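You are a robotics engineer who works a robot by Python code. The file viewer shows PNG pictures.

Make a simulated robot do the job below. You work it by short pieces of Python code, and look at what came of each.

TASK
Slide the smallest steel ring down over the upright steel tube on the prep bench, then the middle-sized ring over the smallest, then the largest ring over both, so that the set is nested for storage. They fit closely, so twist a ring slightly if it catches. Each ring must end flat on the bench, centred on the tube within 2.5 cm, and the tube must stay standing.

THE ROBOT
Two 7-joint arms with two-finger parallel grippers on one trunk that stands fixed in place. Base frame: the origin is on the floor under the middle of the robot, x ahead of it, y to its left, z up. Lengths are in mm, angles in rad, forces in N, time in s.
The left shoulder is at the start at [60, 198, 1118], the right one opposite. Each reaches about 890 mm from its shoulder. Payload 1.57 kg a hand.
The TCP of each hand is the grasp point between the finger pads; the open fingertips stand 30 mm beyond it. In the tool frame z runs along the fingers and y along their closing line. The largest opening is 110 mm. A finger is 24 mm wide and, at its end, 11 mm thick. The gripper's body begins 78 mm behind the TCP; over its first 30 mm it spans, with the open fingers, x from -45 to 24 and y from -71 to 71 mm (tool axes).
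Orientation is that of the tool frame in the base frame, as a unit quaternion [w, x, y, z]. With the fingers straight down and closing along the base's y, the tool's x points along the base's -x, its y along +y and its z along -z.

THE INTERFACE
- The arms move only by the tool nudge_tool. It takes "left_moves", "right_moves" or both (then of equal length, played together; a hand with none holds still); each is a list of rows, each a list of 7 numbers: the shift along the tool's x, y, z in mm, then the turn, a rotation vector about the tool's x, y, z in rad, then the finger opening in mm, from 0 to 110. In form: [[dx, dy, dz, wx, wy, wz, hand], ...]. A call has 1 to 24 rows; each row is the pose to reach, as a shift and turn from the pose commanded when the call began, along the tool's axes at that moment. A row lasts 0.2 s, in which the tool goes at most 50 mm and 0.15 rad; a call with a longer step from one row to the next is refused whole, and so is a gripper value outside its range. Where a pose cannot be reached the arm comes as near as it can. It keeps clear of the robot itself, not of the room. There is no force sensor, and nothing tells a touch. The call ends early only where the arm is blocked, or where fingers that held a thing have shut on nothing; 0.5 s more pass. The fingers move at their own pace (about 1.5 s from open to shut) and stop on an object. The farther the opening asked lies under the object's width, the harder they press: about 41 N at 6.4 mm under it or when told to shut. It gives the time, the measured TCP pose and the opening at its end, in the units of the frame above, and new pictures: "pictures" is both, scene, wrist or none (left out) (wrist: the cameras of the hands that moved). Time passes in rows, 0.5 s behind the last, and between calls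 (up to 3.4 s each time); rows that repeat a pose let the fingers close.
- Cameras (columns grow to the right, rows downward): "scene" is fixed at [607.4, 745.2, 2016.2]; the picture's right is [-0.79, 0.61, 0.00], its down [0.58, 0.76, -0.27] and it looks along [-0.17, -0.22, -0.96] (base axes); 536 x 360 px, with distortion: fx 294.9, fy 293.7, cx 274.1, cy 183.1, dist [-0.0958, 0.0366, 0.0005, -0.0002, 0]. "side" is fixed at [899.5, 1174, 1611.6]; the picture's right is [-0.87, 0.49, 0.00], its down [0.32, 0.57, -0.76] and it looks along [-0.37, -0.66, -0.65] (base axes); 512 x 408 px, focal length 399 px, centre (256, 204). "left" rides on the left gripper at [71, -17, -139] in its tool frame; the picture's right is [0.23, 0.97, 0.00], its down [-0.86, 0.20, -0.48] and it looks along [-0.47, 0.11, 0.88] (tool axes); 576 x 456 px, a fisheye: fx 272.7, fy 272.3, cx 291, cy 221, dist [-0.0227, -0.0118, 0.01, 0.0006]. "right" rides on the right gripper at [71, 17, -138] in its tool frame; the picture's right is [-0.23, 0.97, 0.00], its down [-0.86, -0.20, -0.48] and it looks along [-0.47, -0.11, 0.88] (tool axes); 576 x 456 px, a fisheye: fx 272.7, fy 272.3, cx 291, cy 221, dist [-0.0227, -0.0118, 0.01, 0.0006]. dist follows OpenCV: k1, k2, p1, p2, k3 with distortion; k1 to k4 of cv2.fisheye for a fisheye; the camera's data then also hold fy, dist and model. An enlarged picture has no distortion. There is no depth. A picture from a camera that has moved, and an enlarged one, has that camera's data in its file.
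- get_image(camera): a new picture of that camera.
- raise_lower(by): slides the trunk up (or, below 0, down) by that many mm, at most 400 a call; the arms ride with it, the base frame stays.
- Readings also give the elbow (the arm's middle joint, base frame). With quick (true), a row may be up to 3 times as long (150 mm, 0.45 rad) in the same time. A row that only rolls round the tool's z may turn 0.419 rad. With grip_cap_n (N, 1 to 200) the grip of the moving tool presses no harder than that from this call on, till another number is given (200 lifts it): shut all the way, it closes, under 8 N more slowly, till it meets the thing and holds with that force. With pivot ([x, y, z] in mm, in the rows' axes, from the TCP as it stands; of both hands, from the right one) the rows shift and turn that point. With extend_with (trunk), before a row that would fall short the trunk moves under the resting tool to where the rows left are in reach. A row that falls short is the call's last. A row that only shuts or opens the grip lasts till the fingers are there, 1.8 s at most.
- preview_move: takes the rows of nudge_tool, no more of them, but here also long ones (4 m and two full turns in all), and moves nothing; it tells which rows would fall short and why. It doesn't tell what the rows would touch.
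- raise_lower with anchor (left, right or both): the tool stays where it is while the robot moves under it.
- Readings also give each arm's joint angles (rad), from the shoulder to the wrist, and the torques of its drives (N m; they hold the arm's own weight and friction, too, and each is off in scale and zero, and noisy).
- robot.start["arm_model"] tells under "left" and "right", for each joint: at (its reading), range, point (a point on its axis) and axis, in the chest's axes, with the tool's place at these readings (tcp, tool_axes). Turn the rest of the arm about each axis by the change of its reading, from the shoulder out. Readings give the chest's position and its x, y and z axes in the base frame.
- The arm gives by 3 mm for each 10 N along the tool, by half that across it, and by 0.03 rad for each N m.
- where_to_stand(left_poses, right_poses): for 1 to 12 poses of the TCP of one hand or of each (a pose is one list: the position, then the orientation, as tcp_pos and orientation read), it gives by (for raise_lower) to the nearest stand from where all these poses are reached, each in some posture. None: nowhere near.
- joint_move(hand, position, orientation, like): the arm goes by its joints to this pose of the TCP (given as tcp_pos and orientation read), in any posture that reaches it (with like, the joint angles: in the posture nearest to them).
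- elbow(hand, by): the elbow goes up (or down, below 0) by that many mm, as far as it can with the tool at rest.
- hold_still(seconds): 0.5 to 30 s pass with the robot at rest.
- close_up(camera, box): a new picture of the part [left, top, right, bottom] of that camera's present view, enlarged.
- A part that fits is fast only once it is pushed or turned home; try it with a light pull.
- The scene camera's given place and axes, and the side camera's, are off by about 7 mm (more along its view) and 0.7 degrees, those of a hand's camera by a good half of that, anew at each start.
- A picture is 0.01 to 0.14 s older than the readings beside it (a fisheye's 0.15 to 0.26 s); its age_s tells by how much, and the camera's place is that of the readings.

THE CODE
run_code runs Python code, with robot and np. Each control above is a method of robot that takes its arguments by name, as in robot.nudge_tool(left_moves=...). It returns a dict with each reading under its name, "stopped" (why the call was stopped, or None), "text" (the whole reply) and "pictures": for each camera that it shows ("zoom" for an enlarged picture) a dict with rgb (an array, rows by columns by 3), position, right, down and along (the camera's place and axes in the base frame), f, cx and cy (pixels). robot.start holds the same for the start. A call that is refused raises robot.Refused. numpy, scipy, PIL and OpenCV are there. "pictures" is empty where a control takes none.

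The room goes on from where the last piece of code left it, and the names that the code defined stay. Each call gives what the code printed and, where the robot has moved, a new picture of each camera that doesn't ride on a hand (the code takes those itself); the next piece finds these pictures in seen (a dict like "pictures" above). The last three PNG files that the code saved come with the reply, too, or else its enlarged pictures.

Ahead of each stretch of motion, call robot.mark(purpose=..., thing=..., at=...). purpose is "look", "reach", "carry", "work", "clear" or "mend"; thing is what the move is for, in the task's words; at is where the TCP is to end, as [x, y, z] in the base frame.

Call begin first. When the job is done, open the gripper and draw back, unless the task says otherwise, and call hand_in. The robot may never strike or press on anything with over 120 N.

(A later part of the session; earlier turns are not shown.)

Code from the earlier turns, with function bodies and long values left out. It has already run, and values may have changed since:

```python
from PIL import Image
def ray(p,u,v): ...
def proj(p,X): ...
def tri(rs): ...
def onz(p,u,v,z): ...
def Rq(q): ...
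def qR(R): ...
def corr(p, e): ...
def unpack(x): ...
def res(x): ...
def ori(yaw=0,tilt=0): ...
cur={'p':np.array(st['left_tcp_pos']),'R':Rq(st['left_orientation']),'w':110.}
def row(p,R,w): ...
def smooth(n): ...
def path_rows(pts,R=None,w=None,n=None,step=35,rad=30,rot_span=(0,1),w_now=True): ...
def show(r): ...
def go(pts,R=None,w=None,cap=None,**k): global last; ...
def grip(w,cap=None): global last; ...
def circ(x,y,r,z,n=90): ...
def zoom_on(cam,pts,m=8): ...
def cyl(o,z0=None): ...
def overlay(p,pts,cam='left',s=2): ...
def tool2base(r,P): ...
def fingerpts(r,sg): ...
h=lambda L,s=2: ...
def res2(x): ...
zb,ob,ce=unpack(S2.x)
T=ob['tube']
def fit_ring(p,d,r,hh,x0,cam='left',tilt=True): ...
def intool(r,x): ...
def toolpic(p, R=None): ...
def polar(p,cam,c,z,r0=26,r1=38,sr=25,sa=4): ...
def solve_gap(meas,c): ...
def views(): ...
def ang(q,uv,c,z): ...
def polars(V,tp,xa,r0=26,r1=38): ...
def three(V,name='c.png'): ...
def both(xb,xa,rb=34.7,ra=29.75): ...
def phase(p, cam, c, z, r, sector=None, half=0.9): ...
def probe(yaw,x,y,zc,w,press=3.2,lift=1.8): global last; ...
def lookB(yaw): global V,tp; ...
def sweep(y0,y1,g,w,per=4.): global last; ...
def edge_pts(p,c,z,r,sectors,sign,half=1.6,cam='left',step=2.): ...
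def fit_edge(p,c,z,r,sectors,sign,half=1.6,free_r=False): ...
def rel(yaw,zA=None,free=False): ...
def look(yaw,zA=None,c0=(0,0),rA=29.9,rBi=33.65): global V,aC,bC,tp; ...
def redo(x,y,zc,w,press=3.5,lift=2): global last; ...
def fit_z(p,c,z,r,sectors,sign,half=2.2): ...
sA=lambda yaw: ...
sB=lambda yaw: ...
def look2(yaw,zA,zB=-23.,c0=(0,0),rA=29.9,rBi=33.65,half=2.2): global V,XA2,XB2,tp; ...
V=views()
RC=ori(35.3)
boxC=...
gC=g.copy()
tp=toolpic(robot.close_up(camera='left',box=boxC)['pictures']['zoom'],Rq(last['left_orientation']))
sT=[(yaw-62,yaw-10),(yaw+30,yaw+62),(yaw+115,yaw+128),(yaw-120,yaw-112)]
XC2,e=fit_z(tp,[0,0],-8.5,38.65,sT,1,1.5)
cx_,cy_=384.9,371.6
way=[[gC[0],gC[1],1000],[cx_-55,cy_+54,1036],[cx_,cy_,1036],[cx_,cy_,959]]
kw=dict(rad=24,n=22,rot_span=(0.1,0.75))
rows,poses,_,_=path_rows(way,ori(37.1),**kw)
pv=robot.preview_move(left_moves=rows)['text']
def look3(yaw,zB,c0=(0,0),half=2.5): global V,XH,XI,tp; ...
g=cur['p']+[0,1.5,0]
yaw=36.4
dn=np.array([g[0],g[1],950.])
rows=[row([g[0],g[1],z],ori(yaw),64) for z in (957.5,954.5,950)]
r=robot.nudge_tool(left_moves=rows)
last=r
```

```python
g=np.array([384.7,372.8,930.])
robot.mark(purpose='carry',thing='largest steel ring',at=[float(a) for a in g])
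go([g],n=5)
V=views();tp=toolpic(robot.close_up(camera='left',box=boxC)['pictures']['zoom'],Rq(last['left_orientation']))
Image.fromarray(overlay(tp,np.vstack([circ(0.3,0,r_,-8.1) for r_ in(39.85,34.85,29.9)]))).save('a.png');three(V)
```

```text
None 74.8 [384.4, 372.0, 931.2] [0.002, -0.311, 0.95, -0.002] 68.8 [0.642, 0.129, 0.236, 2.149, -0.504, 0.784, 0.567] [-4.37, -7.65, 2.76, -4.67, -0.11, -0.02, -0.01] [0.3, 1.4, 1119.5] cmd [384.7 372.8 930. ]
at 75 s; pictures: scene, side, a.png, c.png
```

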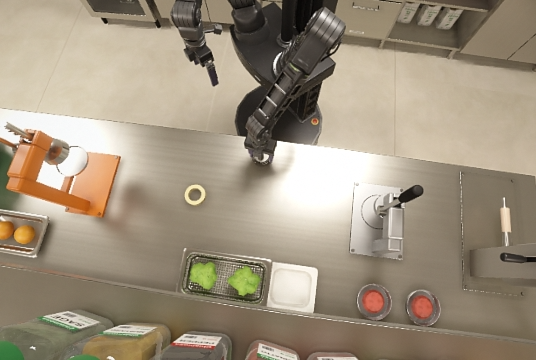

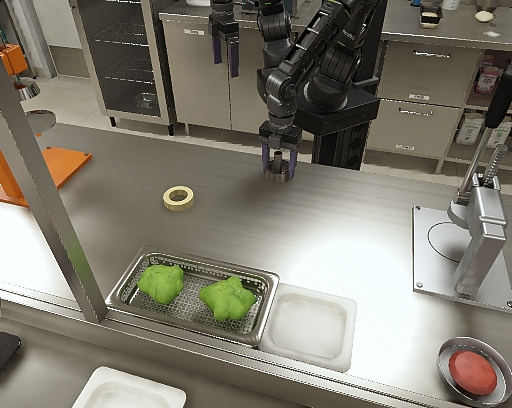

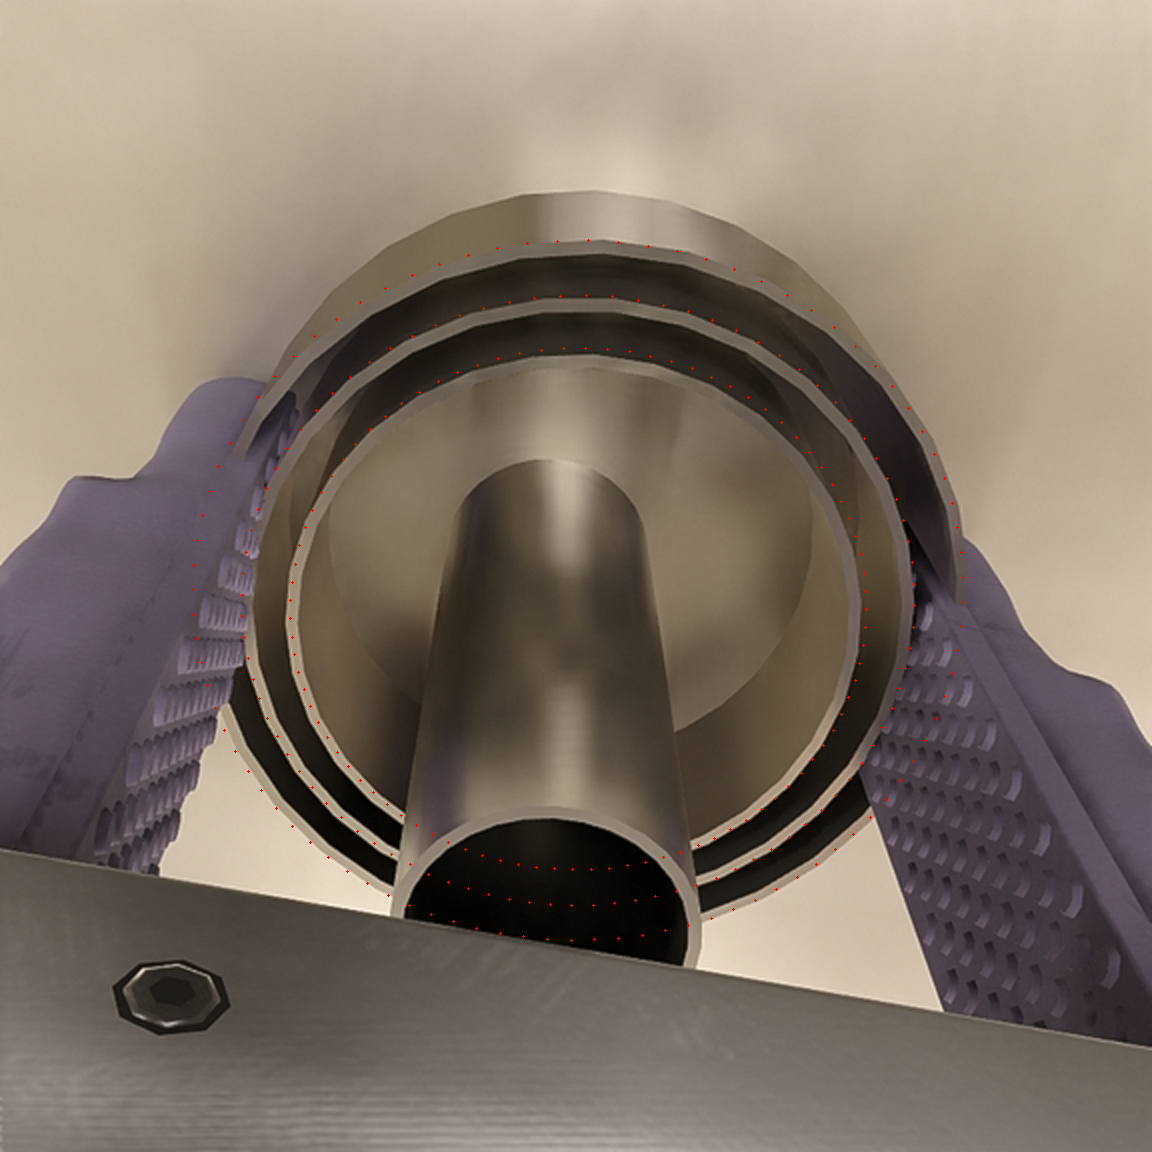

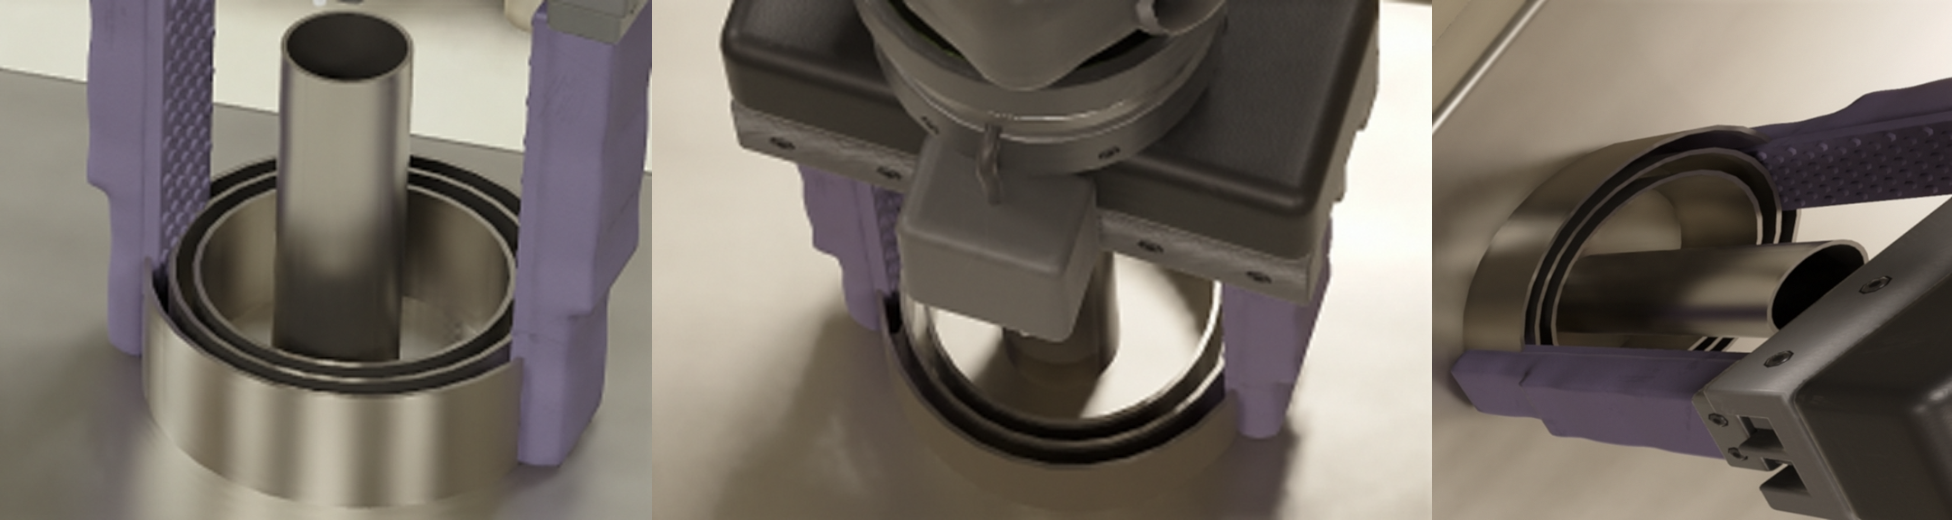

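```python
g=cur['p'].copy()
robot.mark(purpose='clear',thing='largest steel ring',at=[float(g[0])-30,float(g[1])-15,1110.])
r=grip(110)
if r['left_width']>100:
    go([[g[0],g[1],1060],[g[0]-30,g[1]-15,1110]],step=36)
ptsF=np.vstack([cyl([386,372,40,25]),cyl(T)])
V={c:zoom_on(c,ptsF,m=5)[0] for c in('left','side','scene','right')}
p=V['left'];s=[(yaw-175,yaw-30),(yaw+55,yaw+175)]
Image.fromarray(overlay(p,np.vstack([circ(385,372,39.85,zb+25),cyl(T)]))).save('a.png');three(V)
d=[np.hstack([robot.start['pictures'][c]['rgb'][:360,:512],robot.get_image(camera=c)['pictures'][c]['rgb'][:360,:512]]) for c in('scene','side')]
Image.fromarray(np.vstack(d)).save('b.png')
```

```text
None 75.7 [385.8, 372.4, 931.2] [0.0, -0.312, 0.95, -0.001] 109.9 [0.641, 0.133, 0.236, 2.143, -0.504, 0.789, 0.569] [-3.91, -7.68, 2.8, -4.61, 0.03, -0.03, -0.07] [0.4, 1.5, 1119.5] cmd [384.7 372.8 930. ]
None 77.9 [353.9, 358.5, 1109.2] [0.0, -0.312, 0.95, -0.001] 109.9 [0.674, -0.251, 0.368, 2.011, -0.255, 1.264, 0.389] [-2.48, -4.93, 2.1, -6.49, -0.05, 0.07, -0.02] [0.2, 1.3, 1119.6] cmd [ 354.7  357.8 1110. ]
at 78 s; pictures: scene, side, a.png, c.png, b.png
```

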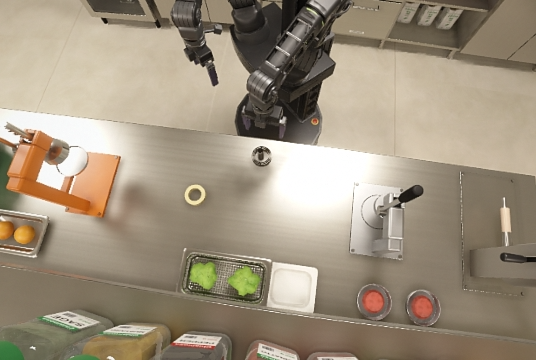

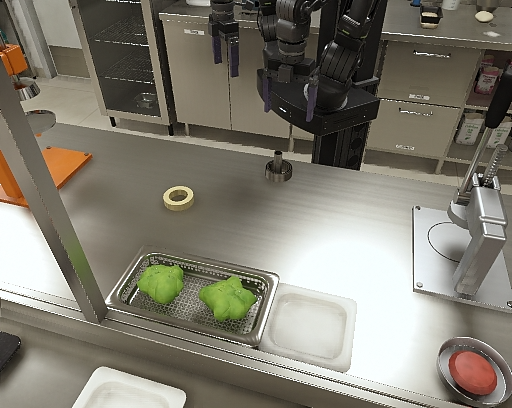

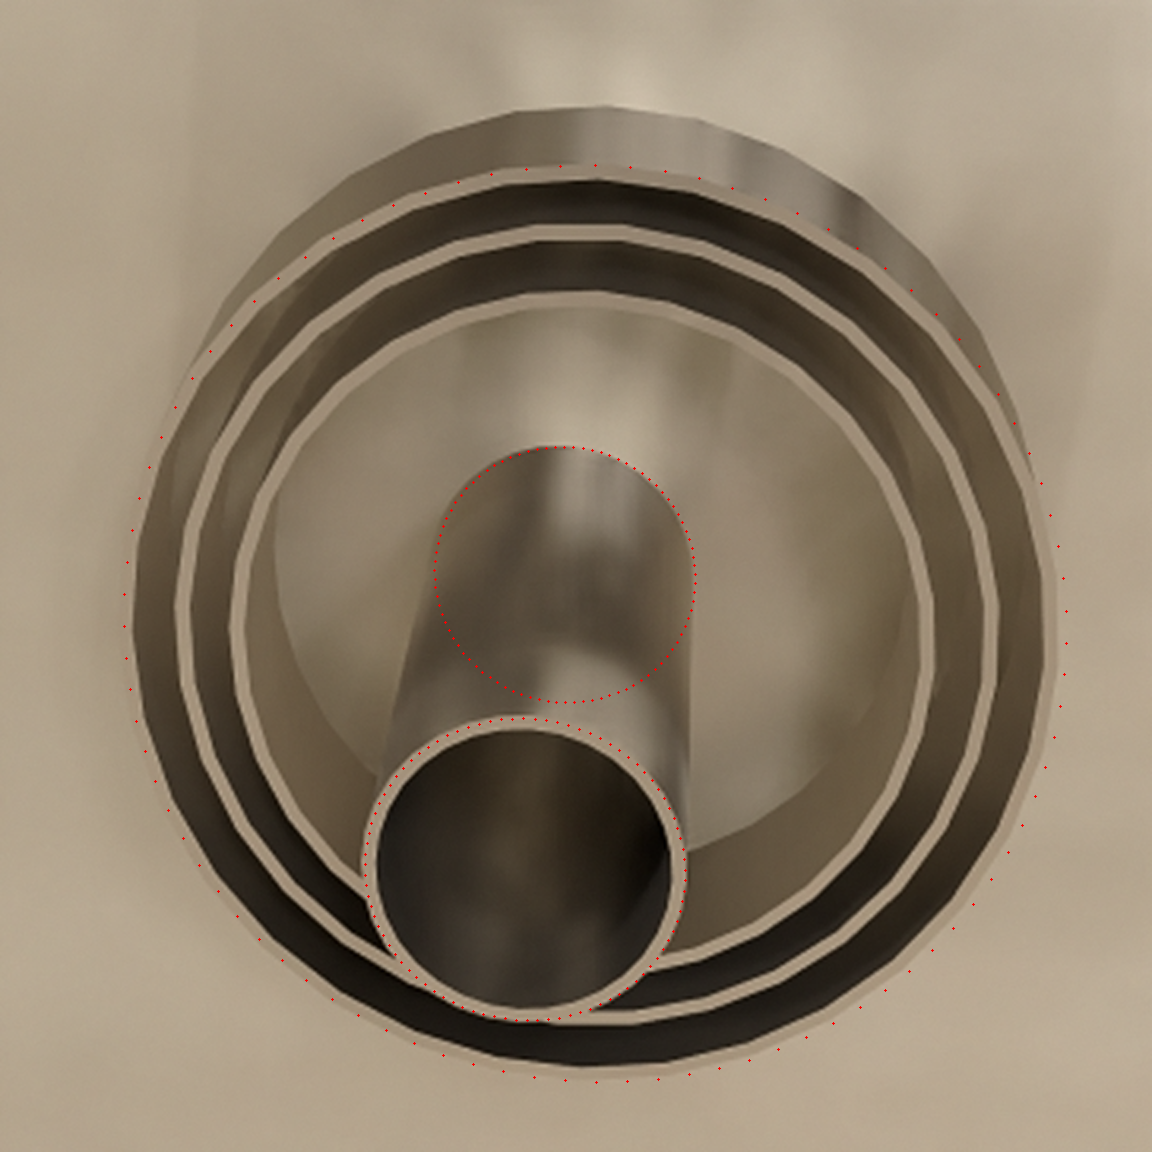

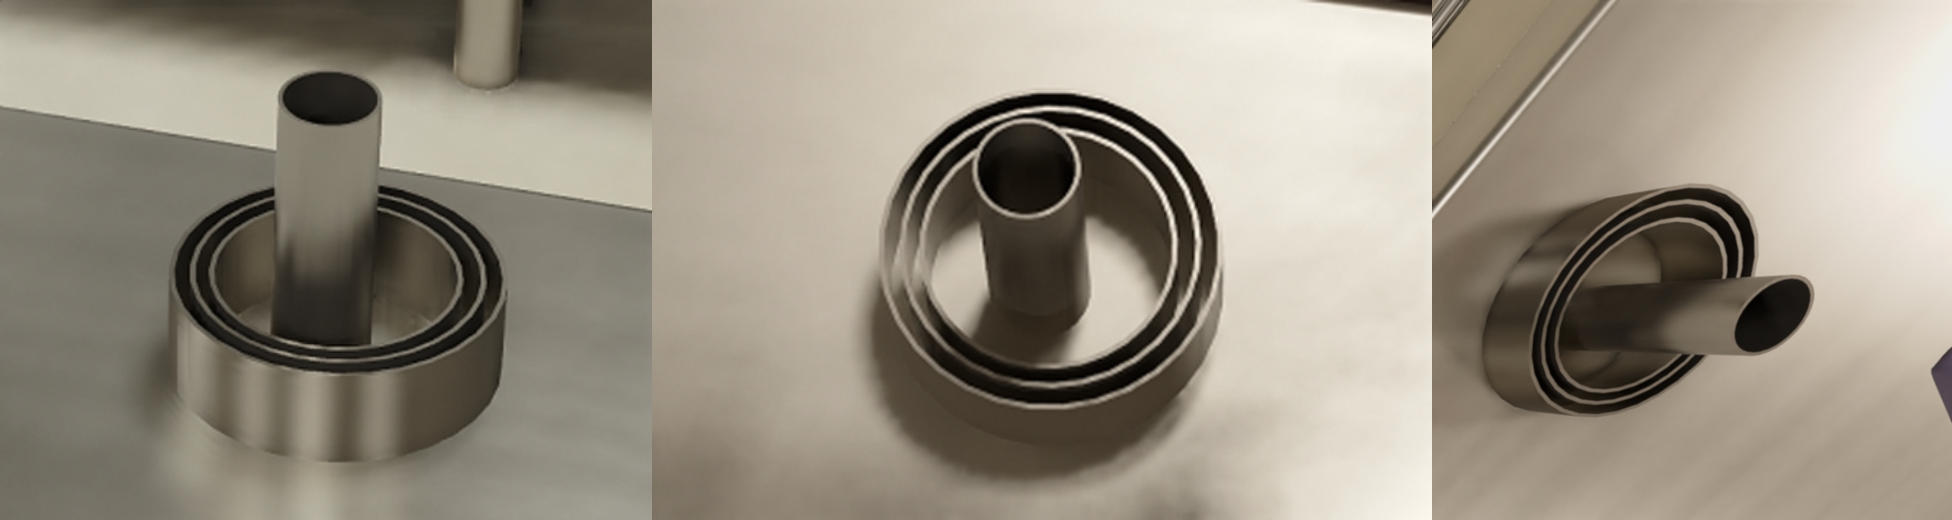

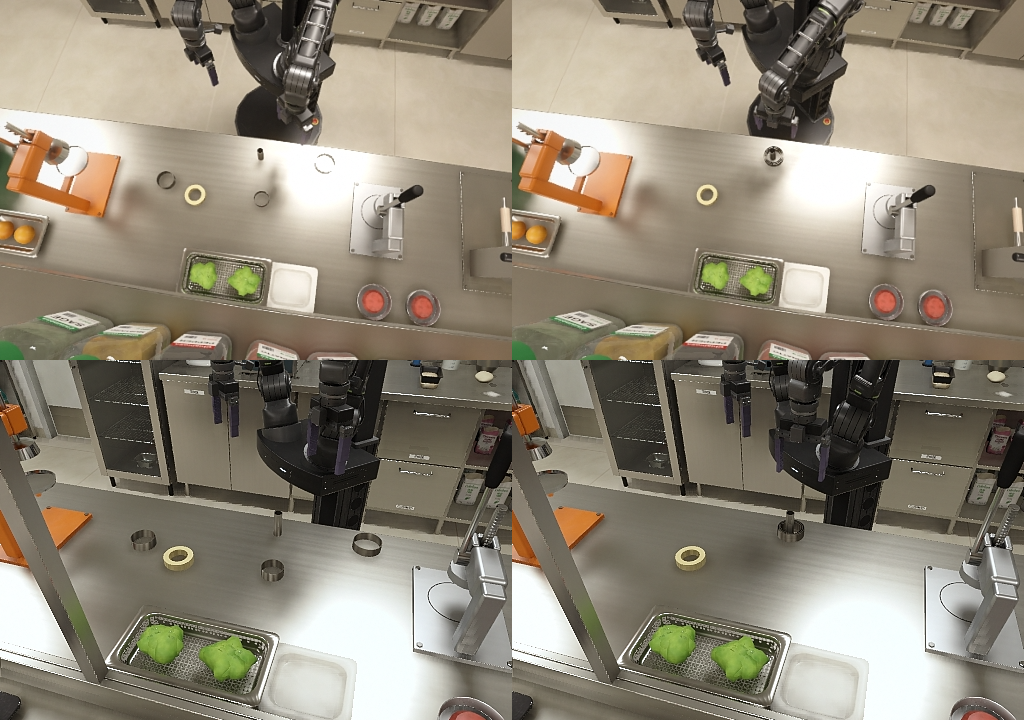

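Request:
hand_in()

```text
Handed in.
```

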